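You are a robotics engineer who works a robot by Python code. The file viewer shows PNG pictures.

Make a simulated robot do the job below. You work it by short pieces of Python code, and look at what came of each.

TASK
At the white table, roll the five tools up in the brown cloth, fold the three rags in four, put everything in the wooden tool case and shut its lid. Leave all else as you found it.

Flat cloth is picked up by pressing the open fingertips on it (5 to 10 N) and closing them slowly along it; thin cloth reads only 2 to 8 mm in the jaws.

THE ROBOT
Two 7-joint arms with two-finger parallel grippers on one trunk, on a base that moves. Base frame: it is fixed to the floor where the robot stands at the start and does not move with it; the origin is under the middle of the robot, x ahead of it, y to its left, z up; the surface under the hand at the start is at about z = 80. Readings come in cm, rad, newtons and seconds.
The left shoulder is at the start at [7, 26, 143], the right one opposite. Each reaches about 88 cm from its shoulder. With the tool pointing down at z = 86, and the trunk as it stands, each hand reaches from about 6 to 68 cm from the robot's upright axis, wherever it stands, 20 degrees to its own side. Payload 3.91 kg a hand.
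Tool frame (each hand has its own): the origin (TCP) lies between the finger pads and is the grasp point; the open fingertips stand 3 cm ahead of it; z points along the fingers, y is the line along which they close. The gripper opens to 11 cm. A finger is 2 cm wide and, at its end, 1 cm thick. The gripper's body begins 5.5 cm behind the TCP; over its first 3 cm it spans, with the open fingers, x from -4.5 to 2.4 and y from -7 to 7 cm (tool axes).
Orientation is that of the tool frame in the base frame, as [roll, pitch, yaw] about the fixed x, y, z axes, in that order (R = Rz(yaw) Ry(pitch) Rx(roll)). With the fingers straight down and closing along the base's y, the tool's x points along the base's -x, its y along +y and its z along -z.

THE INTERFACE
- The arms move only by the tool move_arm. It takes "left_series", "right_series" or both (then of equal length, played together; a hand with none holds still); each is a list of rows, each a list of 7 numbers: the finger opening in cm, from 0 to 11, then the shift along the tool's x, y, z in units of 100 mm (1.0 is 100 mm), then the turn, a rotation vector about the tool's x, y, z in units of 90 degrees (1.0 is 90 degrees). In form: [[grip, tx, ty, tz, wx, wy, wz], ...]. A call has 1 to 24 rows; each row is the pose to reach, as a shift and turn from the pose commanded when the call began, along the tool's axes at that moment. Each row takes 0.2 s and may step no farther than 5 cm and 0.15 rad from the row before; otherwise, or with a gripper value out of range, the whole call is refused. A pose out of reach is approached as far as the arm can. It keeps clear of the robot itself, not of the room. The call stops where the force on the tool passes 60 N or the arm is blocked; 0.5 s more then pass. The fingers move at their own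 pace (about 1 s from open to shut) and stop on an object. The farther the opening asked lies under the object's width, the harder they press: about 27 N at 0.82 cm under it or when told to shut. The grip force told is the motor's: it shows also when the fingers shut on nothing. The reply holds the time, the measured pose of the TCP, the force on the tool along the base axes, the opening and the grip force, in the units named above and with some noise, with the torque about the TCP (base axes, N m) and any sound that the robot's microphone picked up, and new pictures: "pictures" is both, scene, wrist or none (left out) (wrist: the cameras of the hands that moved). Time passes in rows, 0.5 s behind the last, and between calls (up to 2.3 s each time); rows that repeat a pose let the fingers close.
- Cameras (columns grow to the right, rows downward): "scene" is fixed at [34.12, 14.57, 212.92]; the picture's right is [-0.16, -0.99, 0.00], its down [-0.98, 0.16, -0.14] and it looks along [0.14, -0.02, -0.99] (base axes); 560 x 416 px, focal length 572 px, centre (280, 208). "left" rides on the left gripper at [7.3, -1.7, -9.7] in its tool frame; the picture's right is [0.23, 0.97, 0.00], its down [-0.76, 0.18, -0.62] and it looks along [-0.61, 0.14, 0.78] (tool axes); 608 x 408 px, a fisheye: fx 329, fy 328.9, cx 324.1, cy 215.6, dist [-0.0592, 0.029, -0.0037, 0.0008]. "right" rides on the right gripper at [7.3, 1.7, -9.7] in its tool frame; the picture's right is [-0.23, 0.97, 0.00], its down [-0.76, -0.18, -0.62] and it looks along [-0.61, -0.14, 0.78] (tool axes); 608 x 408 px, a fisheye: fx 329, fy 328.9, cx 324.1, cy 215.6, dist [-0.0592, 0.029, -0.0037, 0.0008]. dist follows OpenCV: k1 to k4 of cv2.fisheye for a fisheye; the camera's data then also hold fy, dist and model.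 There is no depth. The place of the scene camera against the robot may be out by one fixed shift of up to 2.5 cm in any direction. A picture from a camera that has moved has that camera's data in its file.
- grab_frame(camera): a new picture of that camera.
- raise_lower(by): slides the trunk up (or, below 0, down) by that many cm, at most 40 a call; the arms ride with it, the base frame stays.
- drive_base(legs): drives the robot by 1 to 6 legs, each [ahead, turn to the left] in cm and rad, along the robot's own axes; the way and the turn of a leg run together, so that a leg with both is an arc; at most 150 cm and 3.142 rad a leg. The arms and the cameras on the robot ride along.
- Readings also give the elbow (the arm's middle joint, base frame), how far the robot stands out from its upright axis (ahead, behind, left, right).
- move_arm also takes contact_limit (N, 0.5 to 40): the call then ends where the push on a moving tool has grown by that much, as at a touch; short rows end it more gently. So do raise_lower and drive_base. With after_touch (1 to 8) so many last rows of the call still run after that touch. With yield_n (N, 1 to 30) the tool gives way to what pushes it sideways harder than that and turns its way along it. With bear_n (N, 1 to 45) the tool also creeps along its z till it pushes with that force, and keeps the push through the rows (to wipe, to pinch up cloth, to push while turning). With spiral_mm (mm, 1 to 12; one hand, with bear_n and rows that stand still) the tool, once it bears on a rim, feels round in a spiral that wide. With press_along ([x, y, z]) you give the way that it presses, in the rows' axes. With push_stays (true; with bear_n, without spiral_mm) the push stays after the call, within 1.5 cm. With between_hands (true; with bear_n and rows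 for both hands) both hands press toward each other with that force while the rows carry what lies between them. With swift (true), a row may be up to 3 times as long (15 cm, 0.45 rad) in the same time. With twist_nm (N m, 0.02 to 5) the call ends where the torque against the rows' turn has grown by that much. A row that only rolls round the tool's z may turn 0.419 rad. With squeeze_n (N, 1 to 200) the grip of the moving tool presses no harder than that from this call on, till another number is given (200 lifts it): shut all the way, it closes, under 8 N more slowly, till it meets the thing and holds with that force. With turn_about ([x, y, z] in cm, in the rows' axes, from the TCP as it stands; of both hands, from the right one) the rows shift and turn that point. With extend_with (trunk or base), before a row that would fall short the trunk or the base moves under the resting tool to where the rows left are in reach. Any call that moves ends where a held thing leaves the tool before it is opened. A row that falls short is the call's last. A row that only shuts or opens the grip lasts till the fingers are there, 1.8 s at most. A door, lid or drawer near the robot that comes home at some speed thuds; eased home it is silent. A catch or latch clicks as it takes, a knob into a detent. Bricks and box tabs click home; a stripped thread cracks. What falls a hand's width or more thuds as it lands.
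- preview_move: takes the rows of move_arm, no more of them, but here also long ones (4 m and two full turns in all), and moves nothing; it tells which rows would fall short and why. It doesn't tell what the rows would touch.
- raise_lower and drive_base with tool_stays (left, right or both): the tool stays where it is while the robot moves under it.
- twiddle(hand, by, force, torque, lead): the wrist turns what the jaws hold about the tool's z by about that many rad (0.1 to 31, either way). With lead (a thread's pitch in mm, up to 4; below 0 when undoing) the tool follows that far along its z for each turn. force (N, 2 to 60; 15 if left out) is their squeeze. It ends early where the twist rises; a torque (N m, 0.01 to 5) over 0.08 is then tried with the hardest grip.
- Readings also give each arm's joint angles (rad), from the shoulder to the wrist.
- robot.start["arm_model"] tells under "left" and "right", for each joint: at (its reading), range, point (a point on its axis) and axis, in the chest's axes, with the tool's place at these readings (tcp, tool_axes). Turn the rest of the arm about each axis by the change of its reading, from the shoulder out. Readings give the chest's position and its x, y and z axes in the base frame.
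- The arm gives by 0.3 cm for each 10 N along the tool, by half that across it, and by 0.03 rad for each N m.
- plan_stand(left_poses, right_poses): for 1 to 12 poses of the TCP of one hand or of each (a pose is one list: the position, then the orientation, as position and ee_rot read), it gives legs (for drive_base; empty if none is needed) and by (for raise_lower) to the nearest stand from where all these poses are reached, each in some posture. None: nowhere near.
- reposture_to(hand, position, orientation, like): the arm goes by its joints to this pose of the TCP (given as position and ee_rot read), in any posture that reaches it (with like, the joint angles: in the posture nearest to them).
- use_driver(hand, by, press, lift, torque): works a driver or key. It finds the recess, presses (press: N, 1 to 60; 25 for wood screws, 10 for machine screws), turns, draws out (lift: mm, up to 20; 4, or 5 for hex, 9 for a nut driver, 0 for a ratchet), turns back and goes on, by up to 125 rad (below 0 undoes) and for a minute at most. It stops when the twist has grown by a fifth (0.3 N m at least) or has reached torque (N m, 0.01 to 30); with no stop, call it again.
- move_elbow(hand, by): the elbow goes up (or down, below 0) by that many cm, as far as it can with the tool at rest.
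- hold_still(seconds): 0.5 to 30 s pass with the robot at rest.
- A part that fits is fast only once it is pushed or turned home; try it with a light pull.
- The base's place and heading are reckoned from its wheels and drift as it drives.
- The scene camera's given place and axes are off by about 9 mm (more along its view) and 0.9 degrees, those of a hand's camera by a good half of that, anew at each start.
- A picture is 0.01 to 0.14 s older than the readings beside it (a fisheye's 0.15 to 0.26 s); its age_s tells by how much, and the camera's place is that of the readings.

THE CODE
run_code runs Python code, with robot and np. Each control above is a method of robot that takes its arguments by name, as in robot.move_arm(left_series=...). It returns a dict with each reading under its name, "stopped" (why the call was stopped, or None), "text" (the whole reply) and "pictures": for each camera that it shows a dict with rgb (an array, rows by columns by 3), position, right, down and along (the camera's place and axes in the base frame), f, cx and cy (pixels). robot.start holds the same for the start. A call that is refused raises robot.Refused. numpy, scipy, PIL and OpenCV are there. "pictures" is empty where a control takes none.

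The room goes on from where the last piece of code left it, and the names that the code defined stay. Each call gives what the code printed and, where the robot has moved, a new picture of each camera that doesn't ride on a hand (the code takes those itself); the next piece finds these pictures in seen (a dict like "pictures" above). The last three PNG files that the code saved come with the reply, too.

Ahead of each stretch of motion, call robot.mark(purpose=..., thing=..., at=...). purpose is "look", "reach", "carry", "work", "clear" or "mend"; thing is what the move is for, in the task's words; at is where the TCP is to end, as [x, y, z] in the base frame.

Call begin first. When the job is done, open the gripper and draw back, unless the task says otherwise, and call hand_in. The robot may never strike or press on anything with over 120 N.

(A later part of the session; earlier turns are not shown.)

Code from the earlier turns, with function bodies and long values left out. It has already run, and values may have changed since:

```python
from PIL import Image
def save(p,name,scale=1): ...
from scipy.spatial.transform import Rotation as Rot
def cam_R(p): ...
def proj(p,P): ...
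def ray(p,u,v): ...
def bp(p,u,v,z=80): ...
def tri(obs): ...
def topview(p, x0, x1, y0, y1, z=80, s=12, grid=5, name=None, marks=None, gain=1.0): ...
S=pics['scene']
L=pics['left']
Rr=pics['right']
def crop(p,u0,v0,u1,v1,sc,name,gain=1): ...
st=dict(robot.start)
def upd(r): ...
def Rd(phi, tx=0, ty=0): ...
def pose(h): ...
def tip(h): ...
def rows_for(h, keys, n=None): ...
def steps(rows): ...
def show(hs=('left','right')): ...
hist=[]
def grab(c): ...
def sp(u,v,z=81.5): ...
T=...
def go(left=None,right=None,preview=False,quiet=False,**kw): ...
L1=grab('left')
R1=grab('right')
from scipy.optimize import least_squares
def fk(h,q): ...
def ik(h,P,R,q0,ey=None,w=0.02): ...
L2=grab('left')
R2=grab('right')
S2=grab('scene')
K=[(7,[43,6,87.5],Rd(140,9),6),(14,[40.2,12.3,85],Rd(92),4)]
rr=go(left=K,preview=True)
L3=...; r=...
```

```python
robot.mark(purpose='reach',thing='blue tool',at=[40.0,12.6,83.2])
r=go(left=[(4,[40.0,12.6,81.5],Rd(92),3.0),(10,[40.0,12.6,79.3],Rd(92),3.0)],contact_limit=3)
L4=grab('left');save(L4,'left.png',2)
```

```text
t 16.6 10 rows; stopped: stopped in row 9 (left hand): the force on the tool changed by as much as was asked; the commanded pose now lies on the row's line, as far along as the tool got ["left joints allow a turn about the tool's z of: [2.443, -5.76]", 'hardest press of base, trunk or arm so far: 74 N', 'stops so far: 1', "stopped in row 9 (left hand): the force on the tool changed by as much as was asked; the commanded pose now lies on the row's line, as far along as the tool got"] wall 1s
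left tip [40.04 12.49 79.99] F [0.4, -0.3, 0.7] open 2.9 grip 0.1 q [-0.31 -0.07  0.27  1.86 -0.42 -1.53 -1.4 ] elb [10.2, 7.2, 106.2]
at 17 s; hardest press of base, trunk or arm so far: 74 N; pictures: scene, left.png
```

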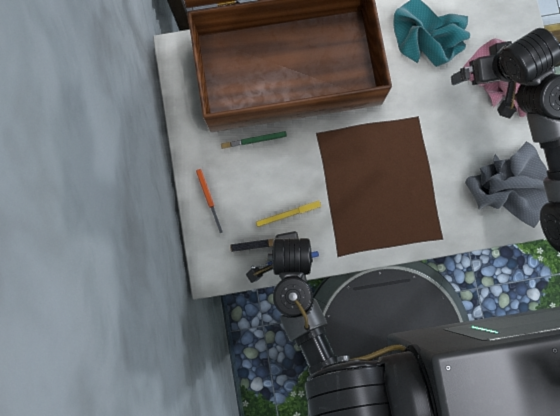

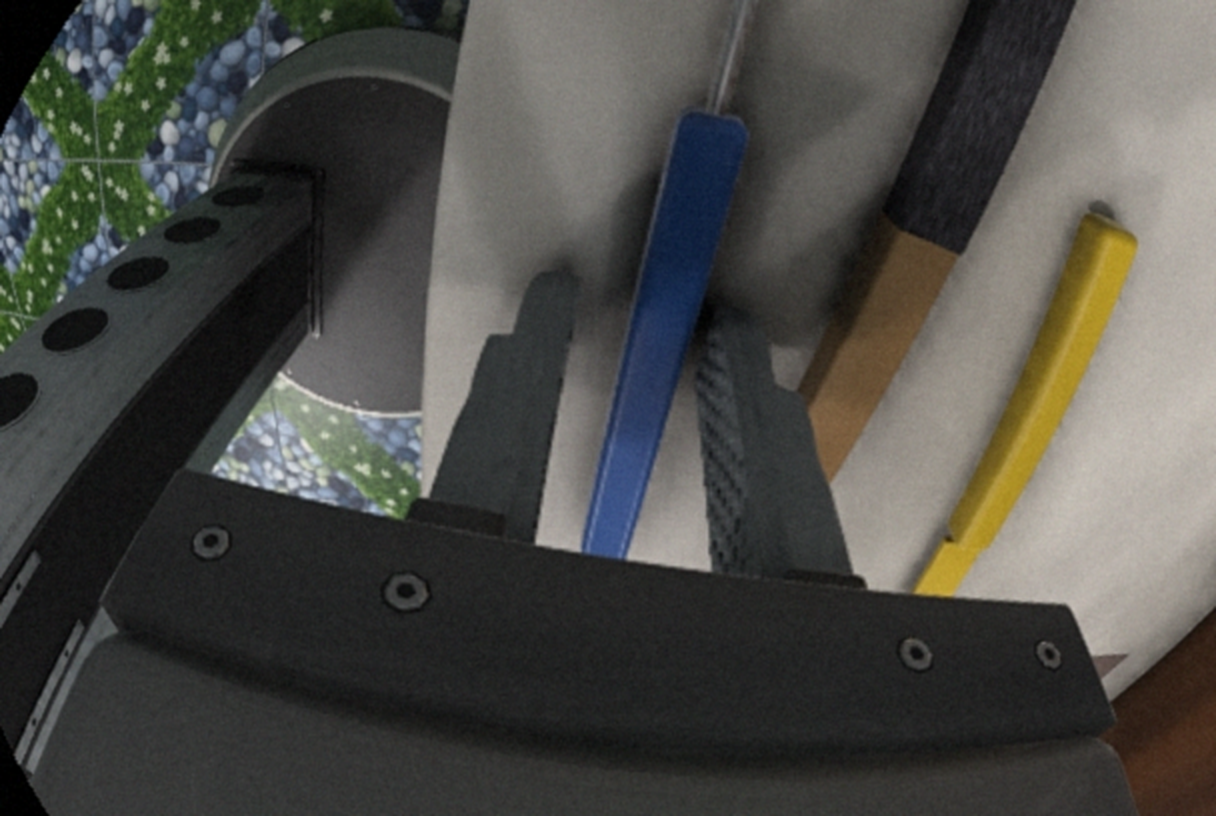

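```python
Rstart=Rot.from_euler('xyz',[np.pi,0,-np.pi]).as_matrix()
L=dict(L);L['cam']='left';L['pose']=(np.array([26.27,17.69,94.22]),Rstart)
Rr=dict(Rr);Rr['cam']='right';Rr['pose']=(np.array([59.56,-12.1,104.36]),Rstart)
S=dict(S);S['cam']='scene'
def corr(p,x,drift=None):
    q=dict(p);C=cam_R(p).T;o=np.array(p['position'],float)
    o=o+C@x[:3];C=C@Rot.from_rotvec(x[3:]).as_matrix()
    if drift is not None:
        Rz=Rot.from_rotvec([0,0,drift[2]]).as_matrix();o=Rz@o+np.array([drift[0],drift[1],0]);C=Rz@C
    q['position']=o;q['right'],q['down'],q['along']=C.T;return q
h2=lambda u,v:(u/2-.5,v/2-.5);s25=lambda u,v:(u/2.5-.5,v/2.5-.5)
pre=[id(L),id(Rr),id(L1),id(R1)]
OBS={'NL':(80.15,[(L1,h2(300,266)),(L2,h2(778,48)),(L3,h2(541,489)),(S,s25(846,641))]),
'FL':(80.15,[(L2,h2(607,543)),(L3,h2(1086,581)),(L4,h2(1128,654)),(Rr,h2(900,260)),(R1,h2(979,203)),(S,s25(791,333))]),
'NR':(80.15,[(L2,h2(116,4)),(S,(442,239))]),
'FR':(80.15,[(Rr,h2(486,347)),(R1,h2(535,288)),(R2,h2(814,4)),(S,(418,116.3))]),
'pA':(80.2,[(R2,h2(605,214)),(S,s25(1149,183))]),'pB':(80.2,[(R2,h2(294,339)),(S,s25(1351,129))]),'tA':(80.2,[(R2,h2(584,409)),(S,s25(1170,40))]),
'cf':(80.1,[(R2,h2(977,76)),(Rr,h2(636,375)),(R1,h2(697,312)),(S,s25(955,262))]),
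'cr':(None,[(R2,h2(1123,209)),(Rr,h2(633,527)),(R1,h2(727,495)),(S,s25(977,214))]),
'tc':(80,[(L1,h2(1061,350)),(S,s25(483,748))]),
'yel':(None,[(L3,h2(1003,139)),(L4,h2(1100,207))]),
'blu':(None,[(L3,h2(694,66)),(L4,h2(713,116)),(L2,h2(1136,243)),(L,h2(573,470)),(L1,h2(660,362))]),
'ball':(None,[(L,h2(645,476)),(L1,h2(743,369)),(L2,h2(1181,264)),(S,s25(634,667))])}
FT=[(L,h2(395,245),1,-1),(L,h2(398,318),-1,-1),(L,h2(885,348),1,1),(L,h2(853,403),-1,1),(Rr,h2(379,382),1,-1),(Rr,h2(412,442),-1,-1),(Rr,h2(878,275),1,1),(Rr,h2(880,347),-1,1)]
names=list(OBS);X0=np.concatenate([tri([(p,)+uv for p,uv in OBS[n][1]])[0] for n in names])
def res(x,pr=False):
    cx={'left':x[:6],'right':x[6:12],'scene':x[12:18]};dr=x[18:21];w=x[21];out=[]
    for i,n in enumerate(names):
        P=x[22+3*i:25+3*i];z,ob=OBS[n];e=[]
        for p,uv in ob:
            q=corr(p,cx[p['cam']],dr if id(p) in pre else None);e.append((proj(q,P)[0]-uv)/(0.7 if p['cam']=='scene' else 1.5))
        if pr:print(n,P.round(2),np.round(e,1).tolist())
        out+=e
        if z:out.append([(P[2]-z)/0.1])
    for p,uv,sx,sy in FT:
        P=p['pose'][0]+p['pose'][1]@np.array([sx*w,sy*5.5,3]);e=(proj(corr(p,cx[p['cam']]),P)[0]-uv)/1.5;out.append(e)
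        if pr:print('ft',e.round(1))
    for c in('left','right'):out+=[cx[c][:3]/.35,cx[c][3:]/.007]
    out+=[cx['scene'][:3]/1.5,cx['scene'][3:]/.012,dr/np.array([.5,.5,.008]),[(w-.95)/.1]]
    return np.concatenate(out)
sol=least_squares(res,np.concatenate([np.zeros(21),[.95],X0]),loss='soft_l1');x=sol.x
res(x,True);print(x[:22].round(4))
CAL={'left':x[:6],'right':x[6:12],'scene':x[12:18]}
```

```text
NL [39.22  1.54 80.08] [[-2.5, -0.7], [0.7, -0.0], [1.7, 2.3], [-1.0, 0.7]]
FL [68.96  1.73 80.13] [[-0.5, -0.0], [1.7, 0.0], [-1.5, 0.3], [0.9, -0.0], [-0.3, 0.0], [-0.3, 0.2]]
NR [ 39.58 -23.08  80.16] [[-0.0, -0.5], [-0.0, -0.7]]
FR [ 69.32 -23.19  80.12] [[0.4, 0.2], [-1.1, -0.2], [1.4, -0.5], [0.7, -0.9]]
pA [ 78.33 -34.75  80.21] [[-0.3, -0.2], [-0.3, -0.2]]
pB [ 80.62 -55.07  80.2 ] [[-0.4, 0.1], [-0.3, -0.0]]
tA [ 92.24 -39.67  80.19] [[0.1, 0.9], [-0.0, 0.5]]
cf [ 73.51 -15.05  80.07] [[1.0, -0.5], [0.3, 0.3], [-0.6, 0.1], [0.3, -0.3]]
cr [ 73.77 -15.14  92.14] [[-0.1, 0.4], [2.0, -0.4], [-0.2, 0.0], [1.1, 0.3]]
tc [34.73 35.82 79.98] [[0.3, 0.3], [0.3, -0.0]]
yel [48.98 19.17 80.66] [[-0.1, 0.1], [0.1, -0.1]]
blu [40.01 17.72 81.08] [[-0.4, 2.1], [0.7, -0.3], [0.9, -0.5], [1.6, 0.8], [-0.4, -1.1]]
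ball [39.87 21.09 80.82] [[1.0, 0.9], [-1.3, -0.2], [-0.0, -0.4], [-0.3, 0.2]]
ft [1.7 0.7]
ft [-0.3 -0.2]
ft [-3.4 -1.5]
ft [-2.3  0.1]
ft [ 0.5 -0.4]
ft [ 0.1 -0.3]
ft [-0.8  0. ]
ft [-0.5  0.3]
[ 1.434e-01  1.898e-01  1.707e-01 -8.900e-03  2.400e-03  6.000e-04
  1.594e-01 -5.551e-01  8.422e-01  2.200e-03  2.430e-02  9.700e-03
  2.424e-01  3.503e-01  2.056e-01 -1.700e-03 -1.110e-02 -5.400e-03
 -3.063e-01 -1.508e-01  1.200e-03  9.049e-01]
at 17 s; hardest press of base, trunk or arm so far: 74 N; pictures: none, as the robot has not moved
```

```python
def grab(c):
    p=dict(robot.grab_frame(camera=c)['pictures'][c]);p['cam']=c
    if c!='scene':p['pose']=pose(c);p['opening']=st[c+'_opening']
    q=corr(p,CAL[c]);q['raw']=p;hist.append(q);return q
robot.mark(purpose='carry',thing='blue tool',at=[46.9,-11.9,83.4])
r=go(left=[(1,[40.0,12.5,80.2],Rd(92),1.5),(2,None,None,0),(3,None,None,0)])
if st['left_opening']>0.8:
    r=go(left=[(3,[40.3,11,84],None,0),(9,[46,-9,85],Rd(91),0),(12,[46.9,-11.9,82.5],Rd(90.8),0),(15,[46.9,-11.9,80.45],Rd(90.8),0)])
    L5=grab('left');save(L5,'left.png',2)
```

```text
t 17.5 3 rows; stopped: None ["left joints allow a turn about the tool's z of: [2.443, -5.76]", 'hardest press of base, trunk or arm so far: 74 N', 'stops so far: 1'] wall 1s
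left tip [39.97 12.61 80.27] F [-0.1, 0.0, -0.3] open 1.18 grip 27.1 q [-0.31 -0.08  0.28  1.87 -0.42 -1.54 -1.4 ] elb [10.1, 6.9, 106.2]
t 21.0 15 rows; stopped: None ["left joints allow a turn about the tool's z of: [3.491, -3.316]", 'hardest press of base, trunk or arm so far: 74 N', 'stops so far: 1'] wall 3s
left tip [ 46.94 -11.92  80.44] F [-0.1, -0.2, -0.1] open 1.18 grip 27.0 q [ 0.03 -0.02 -0.56  1.55 -0.39 -1.57 -0.61] elb [22.6, 6.8, 105.3]
at 21 s; hardest press of base, trunk or arm so far: 74 N; pictures: scene, left.png
```

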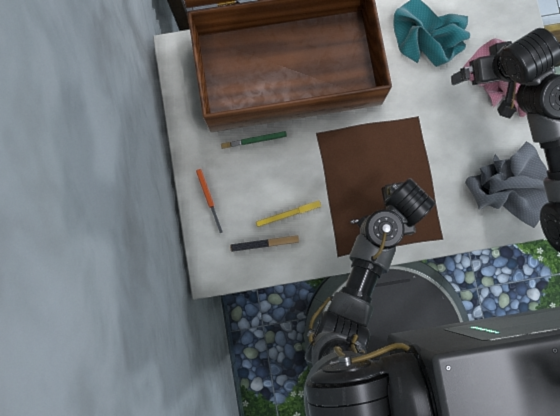

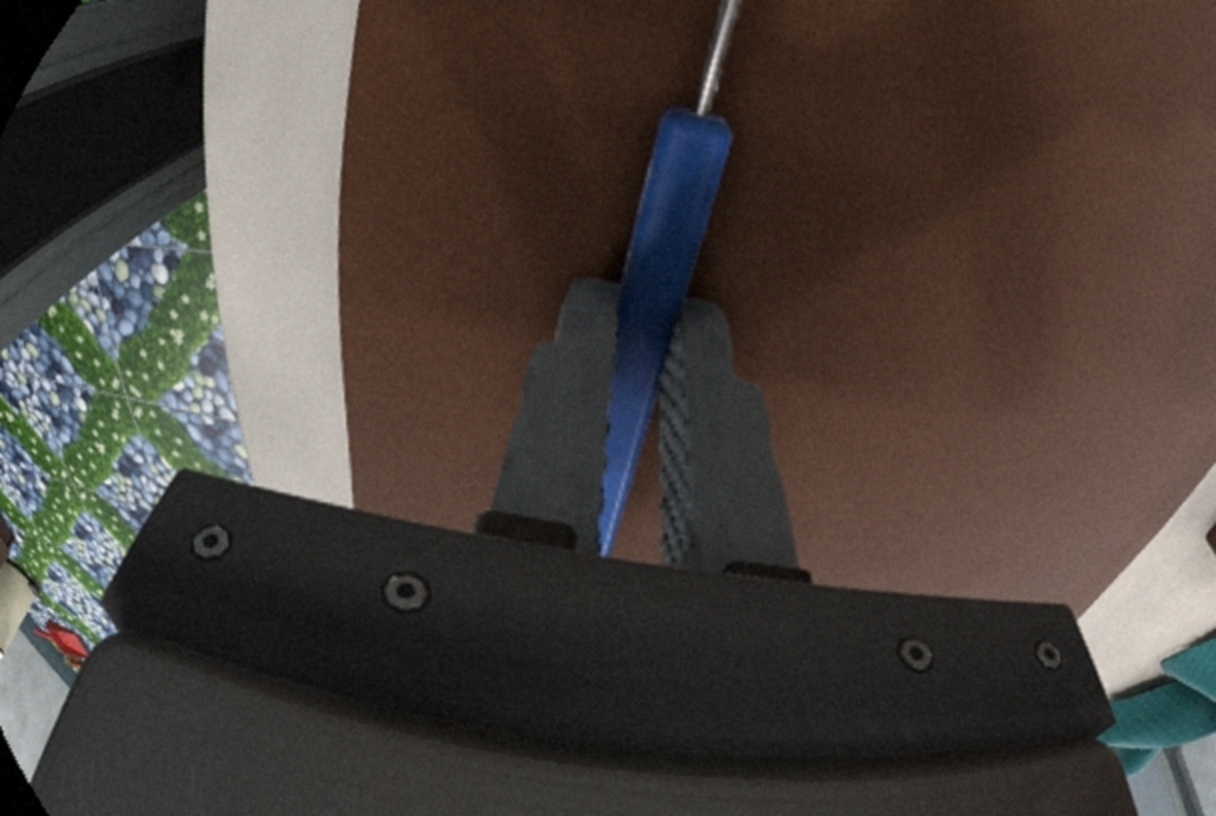

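```python
Sc=corr(S,CAL['scene'])
def sp(u,v,z=81.2): return bp(Sc,180+u/6-.5,110+v/6-.5,z)
for k,v in T.items():
    P=np.array([sp(*q) for q in v]);d=P[2]-P[0]
    print(k,np.round(P[:,:2],1).tolist(),'len %.1f ang %.1f'%(np.linalg.norm(d),np.degrees(np.arctan2(d[1],d[0]))))
robot.mark(purpose='clear',thing='blue tool',at=[46.9,-11.9,83.5])
r=go(left=[(1,None,None,2.2),(2,None,None,2.2)],quiet=True)
robot.mark(purpose='reach',thing='file (wooden sanding stick)',at=[44.6,17.5,87])
r=go(left=[(3,[46.8,-11,84],None,2.5),(10,[45,14,85.5],Rd(89),3.4),(13,[44.6,17.5,83.5],Rd(88.6),3.4)])
L6=grab('left');topview(L6,36,58,-5,30,z=81.2,s=28,name='t1.png',grid=2,marks=[tip('left')])
```

```text
green [[69.7, 8.7], [69.3, 19.6], [69.1, 24.4]] len 15.7 ang 92.2
orange [[64.3, 30.4], [55.1, 28.6], [48.8, 27.3]] len 15.9 ang -168.5
yellow [[52.0, 3.5], [51.1, 8.6], [49.5, 19.0]] len 15.7 ang 99.4
file [[44.7, 9.8], [44.7, 16.8], [45.0, 25.6]] len 15.8 ang 88.9
blue [[40.6, 5.8], [40.0, 17.7], [39.9, 21.5]] len 15.7 ang 92.5
t 21.8 2 rows; stopped: None ["left joints allow a turn about the tool's z of: [3.491, -3.316]", 'hardest press of base, trunk or arm so far: 74 N', 'stops so far: 1'] wall 1s
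t 24.8 13 rows; stopped: None ["left joints allow a turn about the tool's z of: [1.396, -5.585]", 'hardest press of base, trunk or arm so far: 74 N', 'stops so far: 1'] wall 2s
left tip [44.44 17.51 83.56] F [-0.3, -0.5, -0.3] open 3.3 grip 0.0 q [-0.14 -0.14  0.5   1.86 -0.46 -1.69 -1.65] elb [16.4, 5.4, 105.4]
at 25 s; hardest press of base, trunk or arm so far: 74 N; pictures: scene, t1.png
```

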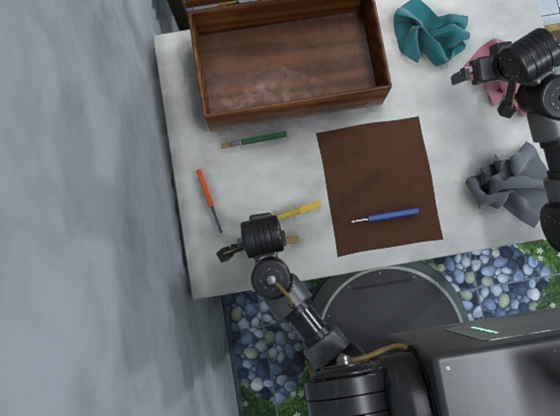

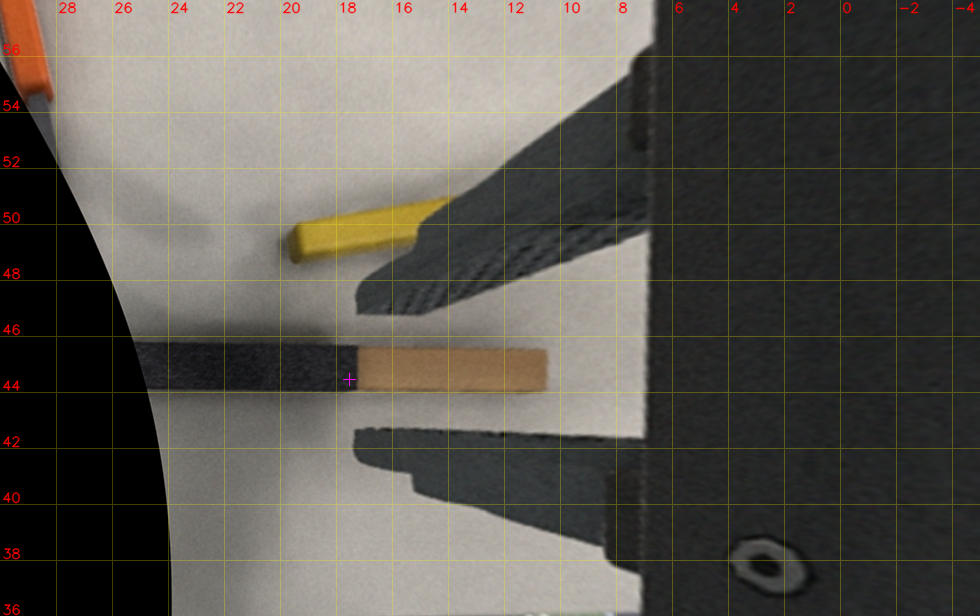

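```python
def pick(h,P,R,op,thing,n=4):
    robot.mark(purpose='reach',thing=thing,at=list(np.array(P)-3*R[:,2]))
    go(**{h:[(n,P,R,op),(n+1,None,None,0),(n+2,None,None,0)]})
pick('left',[44.85,17.9,80.2],Rd(89),3.2,'file (wooden sanding stick)')
if st['left_opening']>0.8:
    robot.mark(purpose='carry',thing='file (wooden sanding stick)',at=[49.8,-10.9,83.4])
    r=go(left=[(3,[45,16.5,84],None,0),(10,[49.3,-8,85],Rd(90.5),0),(13,[49.8,-10.9,82.8],Rd(90.8),0),(16,[49.8,-10.9,80.45],Rd(90.8),0)])
    L7=grab('left');save(L7,'left.png',1.5)
    w=st['left_opening']
    robot.mark(purpose='clear',thing='file (wooden sanding stick)',at=[49.8,-10.9,83.5])
    r=go(left=[(1,None,None,w+.8),(2,None,None,w+.8)],quiet=True)
    robot.mark(purpose='reach',thing='yellow tool',at=[50.3,13,86.5])
    r=go(left=[(3,[49.8,-10.5,84],None,w+.8),(9,[50.2,10,85],Rd(98),3.2),(12,[50.3,13,83.5],Rd(99.4),3.2)])
    L8=grab('left');topview(L8,42,62,-5,30,z=81.2,s=28,name='t1.png',grid=2,marks=[tip('left')])
```

```text
t 26.9 6 rows; stopped: None ["left joints allow a turn about the tool's z of: [2.269, -5.934]", 'hardest press of base, trunk or arm so far: 74 N', 'stops so far: 1'] wall 1s
left tip [44.91 17.9  80.22] F [-0.3, -0.5, 0.2] open 1.49 grip 26.9 q [-0.15 -0.07  0.44  1.74 -0.45 -1.57 -1.59] elb [16.2, 7.8, 105.2]
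t 30.5 16 rows; stopped: None ["left joints allow a turn about the tool's z of: [4.538, -2.967]", 'hardest press of base, trunk or arm so far: 74 N', 'stops so far: 1'] wall 3s
left tip [ 49.77 -10.93  80.46] F [-0.1, 0.2, -0.3] open 1.49 grip 27.1 q [ 0.07 -0.04 -0.5   1.48 -0.37 -1.58 -0.7 ] elb [24.4, 6.0, 105.6]
t 31.5 2 rows; stopped: None ["left joints allow a turn about the tool's z of: [4.538, -2.967]", 'hardest press of base, trunk or arm so far: 74 N', 'stops so far: 1'] wall 2s
t 34.3 12 rows; stopped: None ["left joints allow a turn about the tool's z of: [2.269, -5.411]", 'hardest press of base, trunk or arm so far: 74 N', 'stops so far: 1'] wall 2s
left tip [50.27 13.01 83.4 ] F [-0.2, -0.3, -0.1] open 3.18 grip 0.1 q [-0.05 -0.07  0.29  1.74 -0.44 -1.69 -1.27] elb [20.2, 7.3, 105.1]
at 34 s; hardest press of base, trunk or arm so far: 74 N; pictures: scene, left.png, t1.png
```

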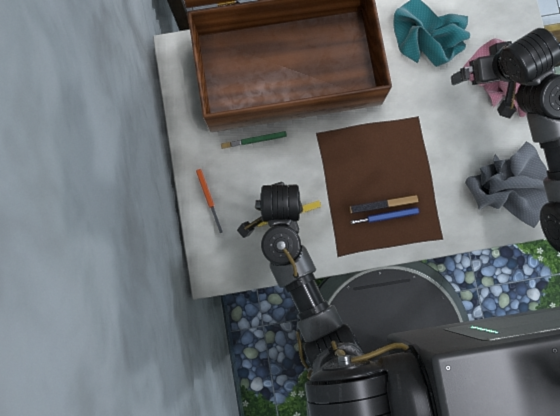

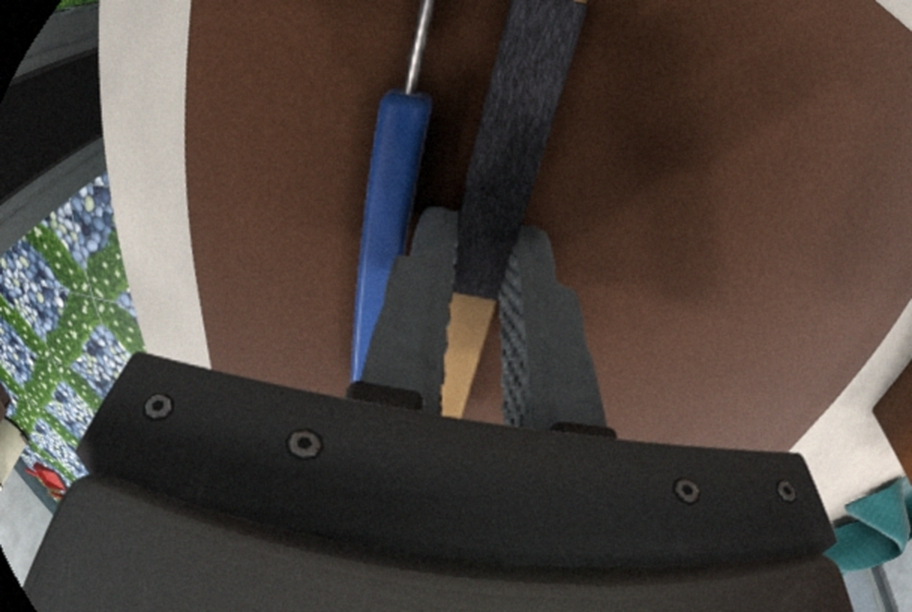

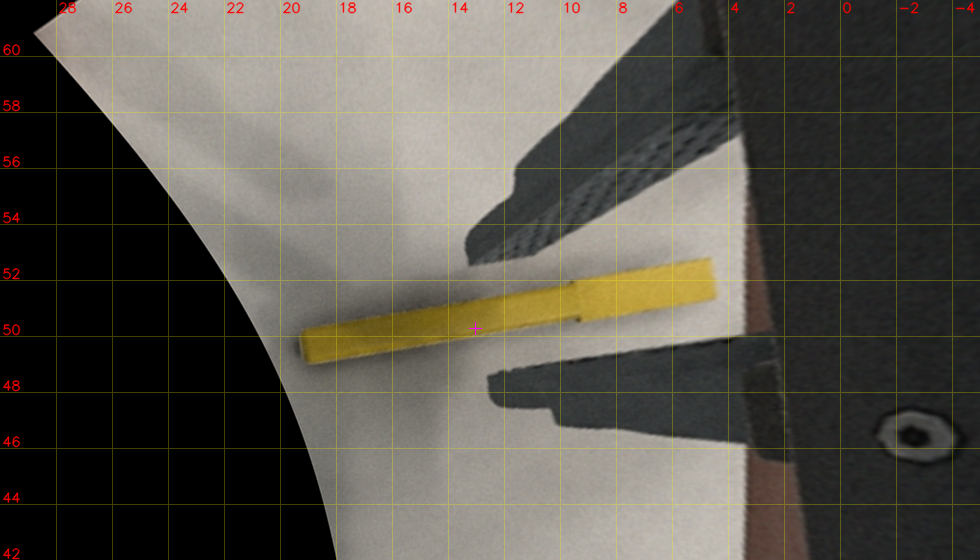

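```python
pick('left',[50.65,13.0,80.2],Rd(99.4),3.0,'yellow tool')
if st['left_opening']>0.8:
    robot.mark(purpose='carry',thing='yellow tool',at=[52.7,-9.4,83.4])
    r=go(left=[(3,[50.8,12,84],None,0),(9,[52.4,-7,85],Rd(92),0),(12,[52.7,-9.4,82.8],Rd(90.8),0),(15,[52.7,-9.4,80.45],Rd(90.8),0)])
    w=st['left_opening']
    robot.mark(purpose='clear',thing='yellow tool',at=[52.7,-9.4,83.5])
    r=go(left=[(1,None,None,w+.8),(2,None,None,w+.8)],quiet=True)
    robot.mark(purpose='reach',thing='three tools on the cloth',at=[49.8,-11,85.5])
    r=go(left=[(2,[52.7,-9.4,82.6],None,w+.8),(6,[49.8,-10.5,82.6],None,8.6)])
    L9=grab('left');save(L9,'left.png',1.5);topview(L9,38,62,-28,5,z=81.3,s=28,name='t1.png',grid=2,marks=[tip('left')])
```

```text
t 36.4 6 rows; stopped: None ["left joints allow a turn about the tool's z of: [2.793, -5.76]", 'hardest press of base, trunk or arm so far: 74 N', 'stops so far: 1'] wall 1s
left tip [50.63 13.03 80.24] F [0.1, 0.2, 0.3] open 1.18 grip 26.8 q [-0.04 -0.02  0.23  1.62 -0.42 -1.58 -1.22] elb [20.4, 9.1, 105.1]
t 39.8 15 rows; stopped: None ["left joints allow a turn about the tool's z of: [4.538, -2.443]", 'hardest press of base, trunk or arm so far: 74 N', 'stops so far: 1'] wall 4s
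left tip [52.65 -9.46 80.3 ] F [0.2, -0.3, 0.1] open 1.18 grip 27.3 q [ 0.12 -0.05 -0.44  1.42 -0.37 -1.55 -0.74] elb [26.3, 5.9, 105.9]
t 41.2 2 rows; stopped: None ["left joints allow a turn about the tool's z of: [4.538, -2.443]", 'hardest press of base, trunk or arm so far: 74 N', 'stops so far: 1'] wall 3s
t 42.9 6 rows; stopped: None ["left joints allow a turn about the tool's z of: [3.142, -5.061]", 'hardest press of base, trunk or arm so far: 74 N', 'stops so far: 1'] wall 2s
left tip [ 49.73 -10.51  82.62] F [0.4, 0.1, -0.1] open 8.58 grip 0.0 q [ 0.05 -0.05 -0.47  1.57 -0.38 -1.65 -0.71] elb [23.7, 5.7, 105.5]
at 43 s; hardest press of base, trunk or arm so far: 74 N; pictures: scene, left.png, t1.png
```

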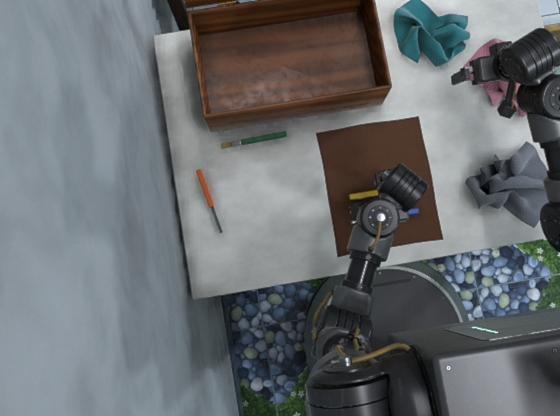

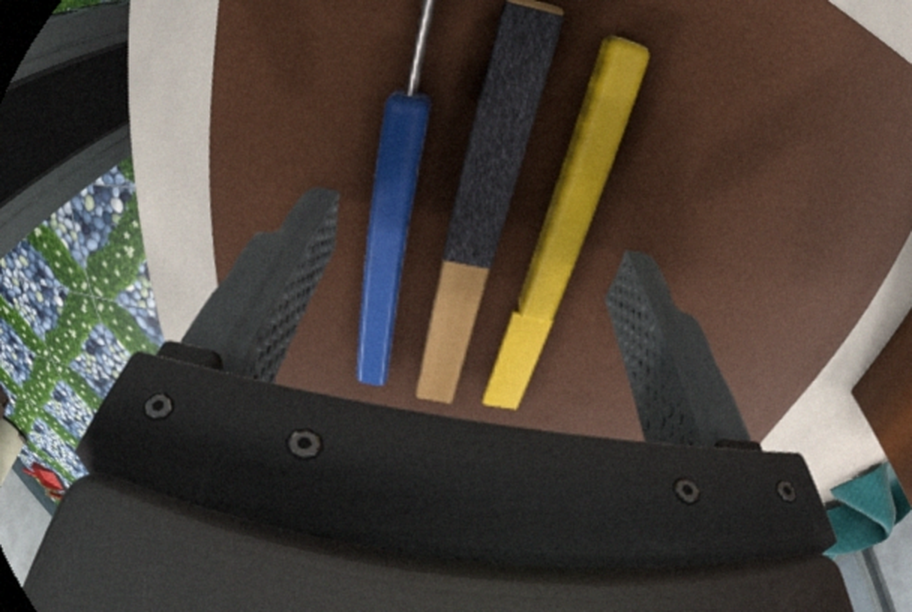

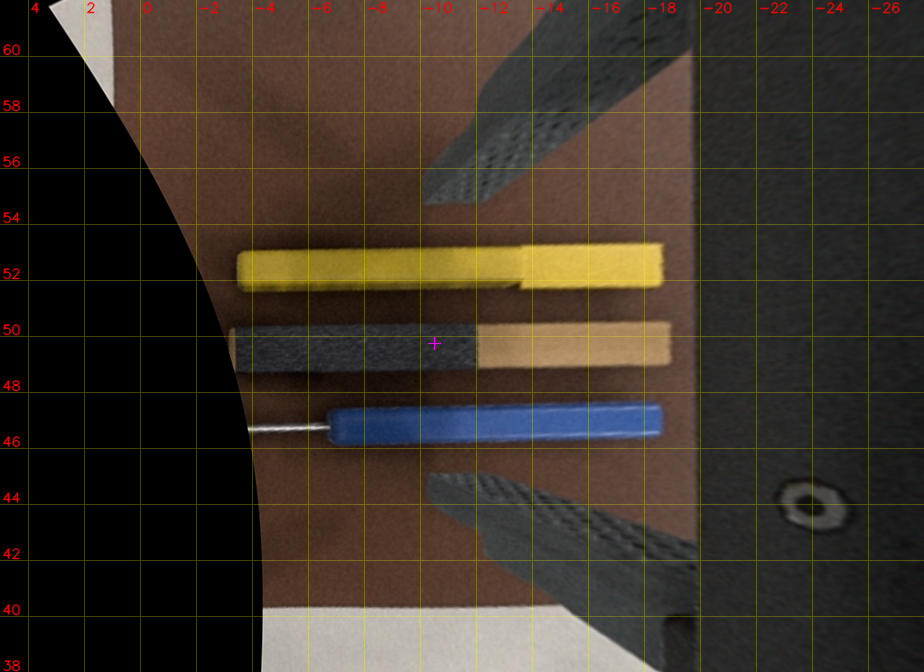

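```python
robot.mark(purpose='work',thing='three tools on the cloth',at=[49.75,-10.8,83.5])
r=go(left=[(3,[49.75,-10.8,80.5],Rd(90.8),8.0),(9,None,None,4.1),(10,None,None,4.1)])
L10=grab('left');save(L10,'left.png',1.5)
robot.mark(purpose='reach',thing='orange tool',at=[58.5,26,88])
K=[(1,None,None,5.0),(4,[50,-10,84],Rd(95),5.0),(10,[55,10,86],Rd(143,5),4),(17,[58.4,26,85],Rd(191.5),3)]
rr=go(left=K,preview=True)
if 'every' in rr['text']:
    r=go(left=K);print(st['stands out'])
    L11=grab('left');topview(L11,45,76,10,40,z=81.2,s=28,name='t1.png',grid=2,marks=[tip('left')])
```

```text
t 45.6 10 rows; stopped: None ["left joints allow a turn about the tool's z of: [4.538, -2.967]", 'hardest press of base, trunk or arm so far: 74 N', 'stops so far: 1'] wall 9s
left tip [ 49.78 -10.72  80.49] F [0.0, -0.2, -0.1] open 4.27 grip 5.1 q [ 0.07 -0.04 -0.49  1.49 -0.38 -1.57 -0.7 ] elb [24.3, 6.1, 105.6]
20 rows [(np.float64(3.74), np.float64(0.147))] every row is in reach
t 50.5 20 rows; stopped: None ["left joints allow a turn about the tool's z of: [4.014, -4.363]", 'hardest press of base, trunk or arm so far: 74 N', 'stops so far: 1'] wall 4s
left tip [58.31 25.93 85.11] F [-0.1, -0.2, -0.1] open 3.17 grip 0.1 q [ 0.21  0.1   0.35  1.44  0.14 -1.68 -0.3 ] elb [29.7, 13.8, 107.0]
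[62.0, 28.0, 49.0, 32.0]
at 51 s; hardest press of base, trunk or arm so far: 74 N; pictures: scene, left.png, t1.png
```

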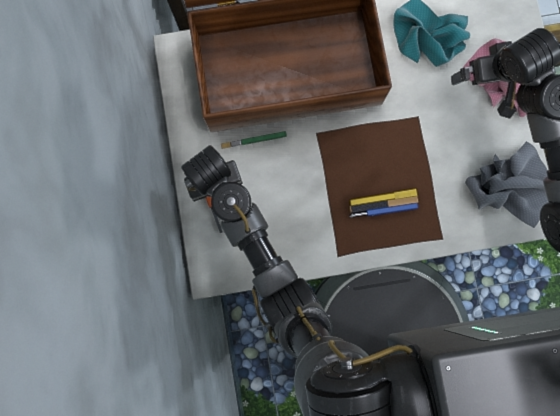

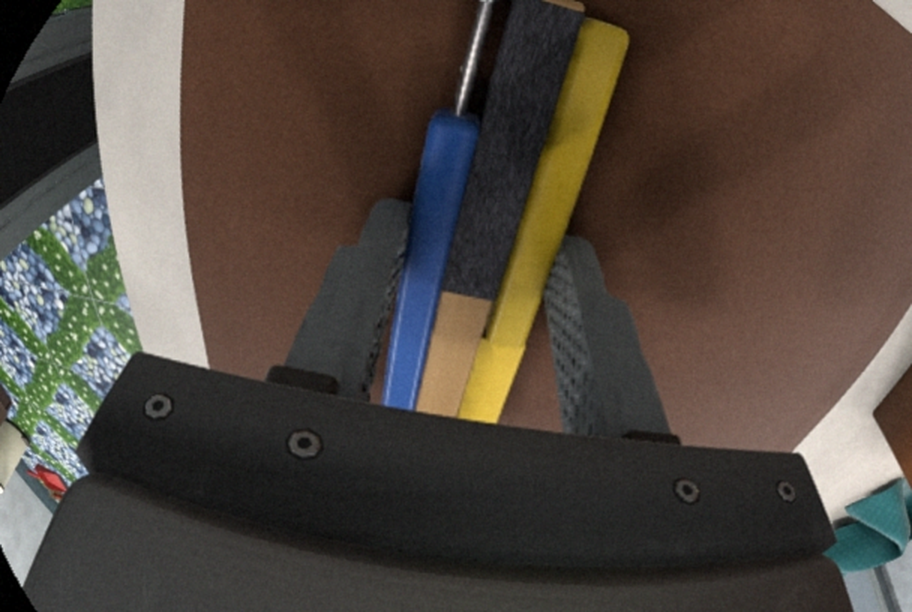

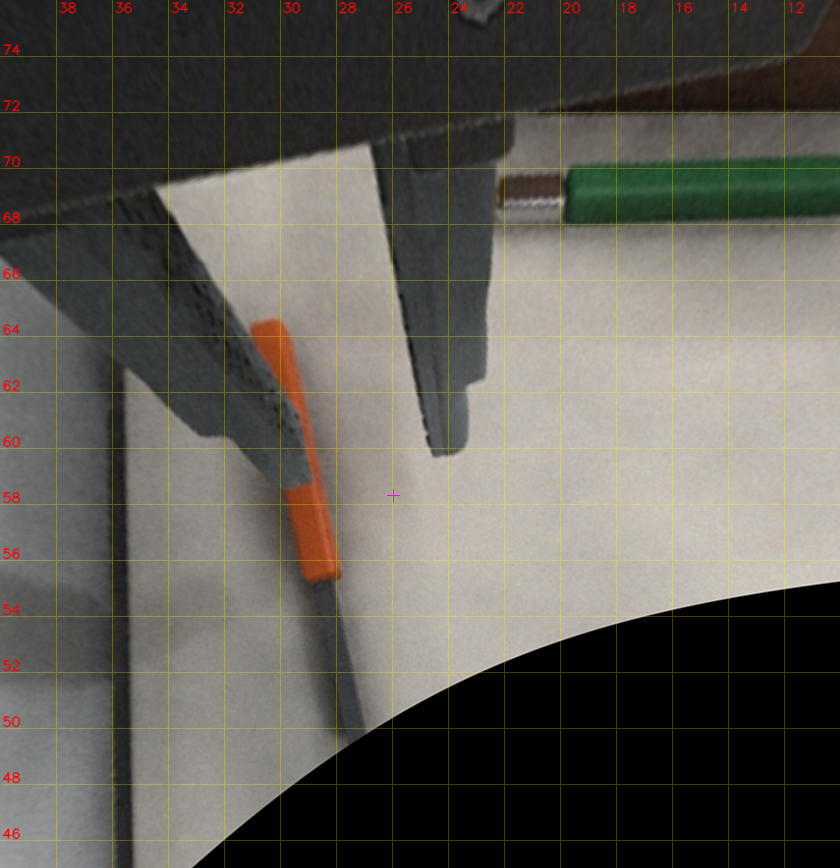

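```python
robot.mark(purpose='reach',thing='orange tool',at=[58,29,83.2])
r=go(left=[(4,[58.05,29.05,82.6],Rd(191.6,0,4),3),(7,[58.0,29.1,80.25],None,3),(8,None,None,0),(9,None,None,0)]);print(st['stands out'])
if st['left_opening']>0.8:
    robot.mark(purpose='carry',thing='orange tool',at=[48.5,-12.3,84.7])
    K=[(3,[57.6,26,84],Rd(189,0,3),0),(10,[54,8,86],Rd(143,5),0),(16,[48.8,-10.5,85.5],Rd(97),0),(19,[48.5,-12.3,82.8],Rd(90.8),0)]
    rr=go(left=K,preview=True)
    if 'every' in rr['text']:
        r=go(left=K)
        L12=grab('left');save(L12,'left.png',1.5)
```

```text
t 53.3 9 rows; stopped: None ["left joints allow a turn about the tool's z of: [5.411, -5.76]", 'hardest press of base, trunk or arm so far: 74 N', 'stops so far: 1'] wall 2s
left tip [58.   29.16 80.2 ] F [0.3, -0.3, 0.2] open 1.2 grip 27.3 q [ 0.22  0.14  0.35  1.25  0.12 -1.48 -0.3 ] elb [29.9, 15.3, 107.3]
[62.0, 28.0, 51.0, 32.0]
21 rows [(np.float64(3.56), np.float64(0.146))] every row is in reach
t 58.0 21 rows; stopped: None ["left joints allow a turn about the tool's z of: [2.443, -5.061]", 'hardest press of base, trunk or arm so far: 74 N', 'stops so far: 1'] wall 5s
left tip [ 48.4  -12.3   82.69] F [-0.2, -0.1, -0.3] open 1.2 grip 27.3 q [ 0.04 -0.06 -0.52  1.58 -0.39 -1.65 -0.65] elb [23.4, 5.4, 105.5]
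at 58 s; hardest press of base, trunk or arm so far: 74 N; pictures: scene, left.png
```

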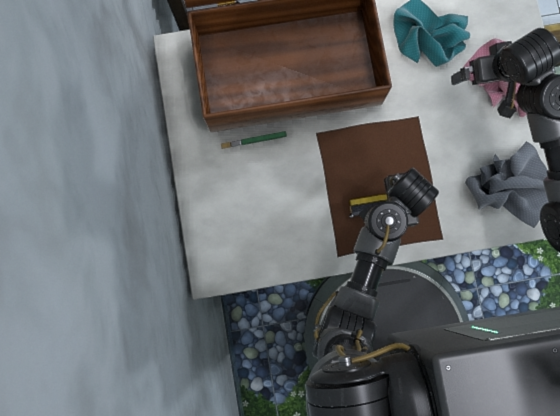

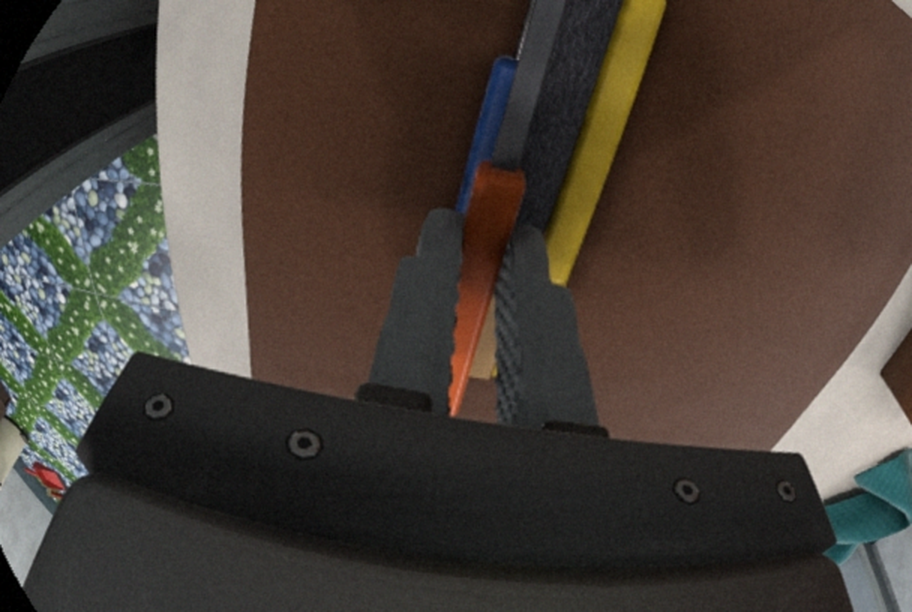

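```python
r=go(left=[(5,[48.45,-12.3,81.3],Rd(90.8),0)],contact_limit=2)
w=st['left_opening'];t_=tip('left')
robot.mark(purpose='clear',thing='orange tool',at=[48.45,-12.3,84.7])
r=go(left=[(1,t_+[0,0,.08],None,w+.7),(2,None,None,w+.7)],quiet=True)
robot.mark(purpose='reach',thing='green brush',at=[67,15.3,86.5])
K=[(3,[48.6,-12,85],None,w+.7),(10,[64,11,86],Rd(92,13),2.6),(13,[67.8,15.3,83.5],Rd(92.2,16),2.6)]
rr=go(left=K,preview=True)
if 'every' in rr['text']:
    r=go(left=K);L13=grab('left');save(L13,'left.png',1.5);topview(L13,58,80,0,30,z=81.2,s=28,name='t1.png',grid=2,marks=[tip('left')])
```

```text
t 59.7 5 rows; stopped: stopped in row 5 (left hand): the force on the tool changed by as much as was asked; the commanded pose now lies on the row's line, as far along as the tool got ["left joints allow a turn about the tool's z of: [3.316, -3.491]", 'hardest press of base, trunk or arm so far: 74 N', 'stops so far: 1', "stopped in row 5 (left hand): the force on the tool changed by as much as was asked; the commanded pose now lies on the row's line, as far along as the tool got"] wall 2s
left tip [ 48.5  -12.35  81.57] F [-0.1, -0.1, -0.1] open 1.2 grip 27.1 q [ 0.06 -0.05 -0.54  1.53 -0.38 -1.61 -0.64] elb [23.8, 5.7, 105.5]
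t 60.2 2 rows; stopped: None ["left joints allow a turn about the tool's z of: [3.316, -3.491]", 'hardest press of base, trunk or arm so far: 74 N', 'stops so far: 1'] wall 2s
14 rows [(np.float64(4.89), np.float64(0.041))] every row is in reach
t 63.6 14 rows; stopped: None ["left joints allow a turn about the tool's z of: [4.014, -2.443]", 'hardest press of base, trunk or arm so far: 74 N', 'stops so far: 1'] wall 2s
left tip [67.83 15.33 83.38] F [0.0, -0.3, -0.1] open 2.5 grip 0.0 q [ 0.26  0.13  0.11  1.31 -0.5  -1.27 -1.16] elb [31.6, 14.5, 107.7]
at 64 s; hardest press of base, trunk or arm so far: 74 N; pictures: scene, left.png, t1.png
```

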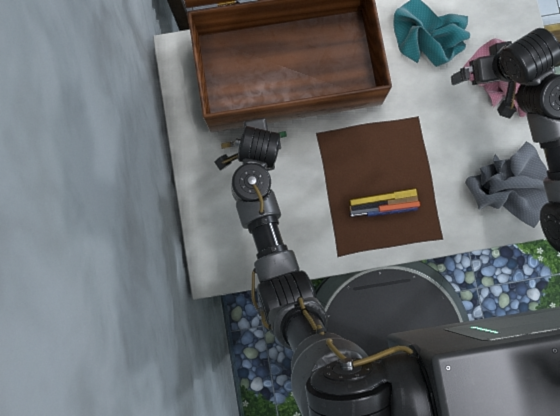

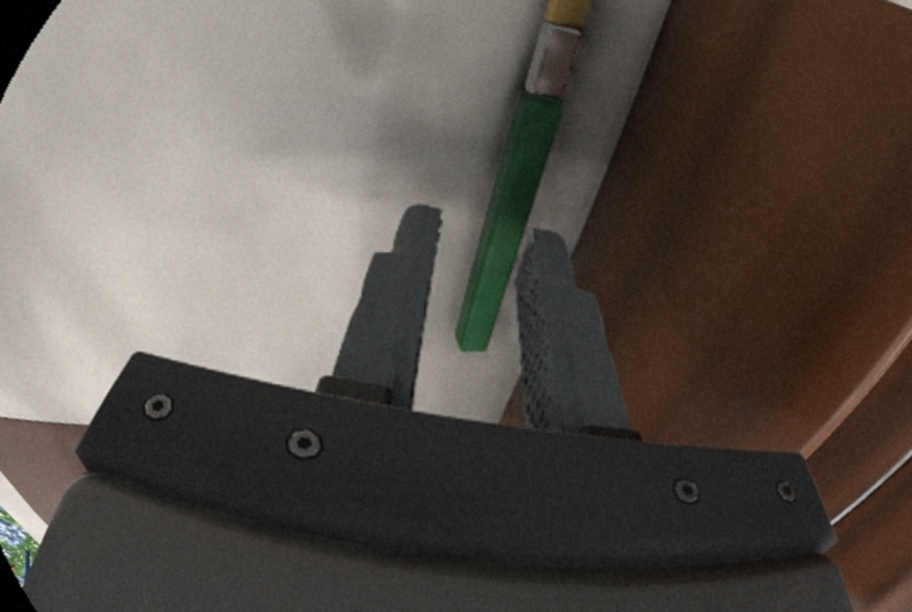

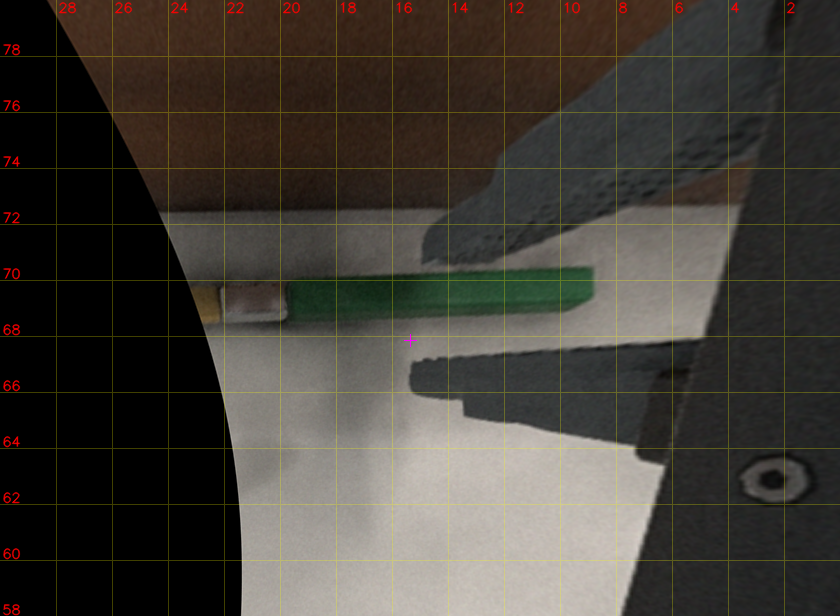

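```python
robot.mark(purpose='reach',thing='green brush',at=[68.8,15.3,83.5])
r=go(left=[(4,[69.3,15.3,82.0],Rd(92.2,18),2.6),(8,[69.65,15.3,80.65],None,2.6)],contact_limit=3)
r=go(left=[(1,[69.65,15.3,80.6],None,1.6),(2,[69.65,15.3,80.52],None,0),(3,None,None,0)])
L14=grab('left');save(L14,'left.png',1.5)
```

```text
t 66.1 8 rows; stopped: stopped in row 8 (left hand): the force on the tool changed by as much as was asked; the commanded pose now lies on the row's line, as far along as the tool got ["left joints allow a turn about the tool's z of: [4.014, -2.269]", 'hardest press of base, trunk or arm so far: 74 N', 'stops so far: 1', "stopped in row 8 (left hand): the force on the tool changed by as much as was asked; the commanded pose now lies on the row's line, as far along as the tool got"] wall 1s
left tip [69.63 15.29 80.71] F [0.2, -0.2, 0.2] open 2.5 grip 0.0 q [ 0.3   0.18 -0.01  1.16 -0.39 -1.12 -1.17] elb [32.9, 15.7, 108.4]
t 66.9 3 rows; stopped: None ["left joints allow a turn about the tool's z of: [4.014, -2.269]", 'hardest press of base, trunk or arm so far: 74 N', 'stops so far: 1'] wall 1s
left tip [69.68 15.3  80.84] F [-0.7, -0.2, 5.1] open 1.2 grip 26.8 q [ 0.3   0.18 -0.01  1.16 -0.39 -1.12 -1.17] elb [32.9, 15.7, 108.4]
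at 67 s; hardest press of base, trunk or arm so far: 74 N; pictures: scene, left.png
```

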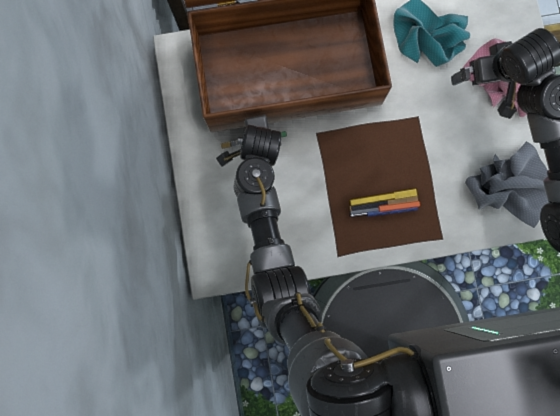

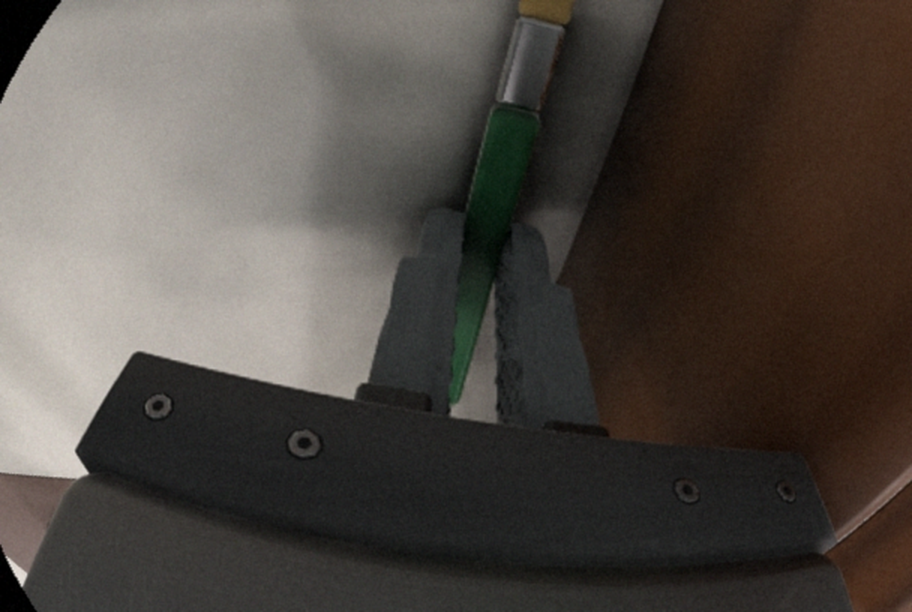

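```python
robot.mark(purpose='carry',thing='green brush',at=[51,-12.2,85.1])
r=go(left=[(3,[67.3,14.5,84],Rd(92,17),0),(10,[54,-8,86],Rd(91,4),0),(14,[51.0,-12.2,83.2],Rd(90.8),0)])
r=go(left=[(6,[51.0,-12.2,81.4],Rd(90.8),0)],contact_limit=2)
L15=grab('left');save(L15,'left.png',1.5)
```

```text
t 70.2 14 rows; stopped: None ["left joints allow a turn about the tool's z of: [3.142, -3.665]", 'hardest press of base, trunk or arm so far: 74 N', 'stops so far: 1'] wall 3s
left tip [ 50.93 -12.2   83.08] F [-0.1, -0.3, -0.4] open 1.2 grip 26.7 q [ 0.09 -0.09 -0.47  1.53 -0.38 -1.64 -0.71] elb [25.0, 4.5, 105.9]
t 71.9 6 rows; stopped: stopped in row 6 (left hand): the force on the tool changed by as much as was asked; the commanded pose now lies on the row's line, as far along as the tool got ["left joints allow a turn about the tool's z of: [3.316, -3.142]", 'hardest press of base, trunk or arm so far: 74 N', 'stops so far: 1', "stopped in row 6 (left hand): the force on the tool changed by as much as was asked; the commanded pose now lies on the row's line, as far along as the tool got"] wall 4s
left tip [ 50.96 -12.21  81.99] F [0.2, -0.2, 0.4] open 1.2 grip 27.0 q [ 0.1  -0.07 -0.5   1.49 -0.37 -1.61 -0.69] elb [25.4, 4.9, 105.9]
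at 72 s; hardest press of base, trunk or arm so far: 74 N; pictures: scene, left.png
```

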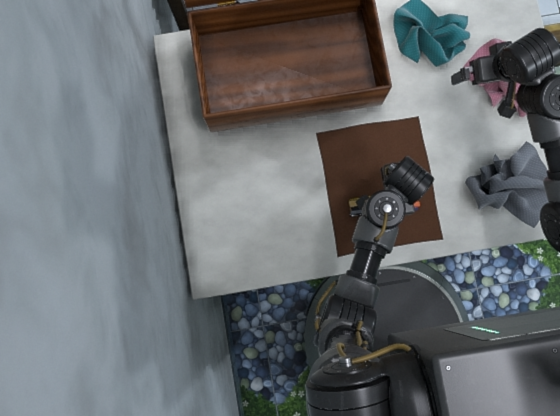

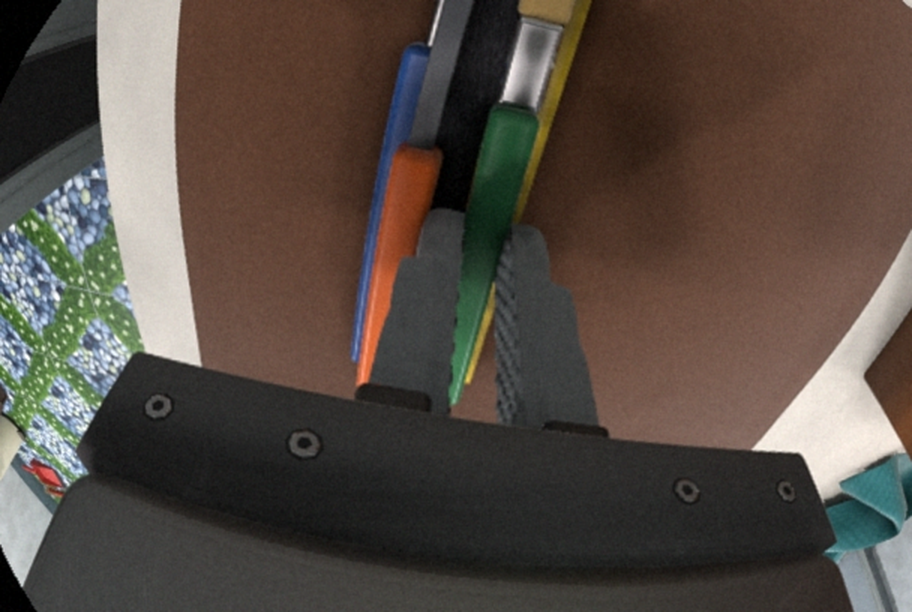

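```python
w=st['left_opening'];t_=tip('left')
robot.mark(purpose='clear',thing='green brush',at=[51,-12.2,85.1])
r=go(left=[(1,t_+[0,0,.05],None,w+.6),(2,None,None,w+.6)],quiet=True)
KL=[(3,[51,-12,85.5],None,w+.6),(9,[45,-4,86],None,2.6),(18,[41.2,-2.8,83],Rd(90.8),2.6)]
KR=[(5,[65,-34,92],Rd(195,14),None),(12,[50,-27,88],Rd(250,8),5),(18,[41.4,-18.8,83],Rd(270.8),2.6)]
rr=go(left=KL,right=KR,preview=True)
if 'every' in rr['text']:
    robot.mark(purpose='reach',thing='brown cloth, near edge',at=[41.3,-10.8,86])
    r=go(left=KL,right=KR)
    L16=grab('left');R16=grab('right');save(L16,'left.png',1.5);save(R16,'right.png',1.5)
    a=topview(L16,33,60,-28,6,z=80.2,s=22,grid=2,marks=[tip('left'),tip('right')]);b=topview(R16,33,60,-28,6,z=80.2,s=22,grid=2,marks=[tip('left'),tip('right')])
    Image.fromarray(np.hstack([a,b])).save('t1.png')
```

```text
t 72.6 2 rows; stopped: None ["left joints allow a turn about the tool's z of: [3.316, -3.142]", 'hardest press of base, trunk or arm so far: 74 N', 'stops so far: 1'] wall 2s
21 rows [(np.float64(1.98), np.float64(0.0)), (np.float64(2.31), np.float64(0.143))] every row is in reach
t 77.3 21 rows; stopped: None ["left joints allow a turn about the tool's z of: [2.443, -4.887]", "right joints allow a turn about the tool's z of: [4.712, -1.047]", 'hardest press of base, trunk or arm so far: 74 N', 'stops so far: 1'] wall 3s
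left tip [41.27 -2.78 83.02] F [0.0, -0.1, -0.2] open 2.46 grip 0.0 q [-0.23  0.04 -0.3   1.88 -0.43 -1.66 -0.82] elb [13.2, 9.4, 105.5]
right tip [ 41.41 -18.83  83.06] F [-0.1, 0.0, 0.1] open 2.59 grip 0.1 q [-0.05 -0.06 -0.56  1.66 -0.78 -1.68 -0.25] elb [19.8, -38.9, 105.3]
at 77 s; hardest press of base, trunk or arm so far: 74 N; pictures: scene, left.png, right.png, t1.png
```

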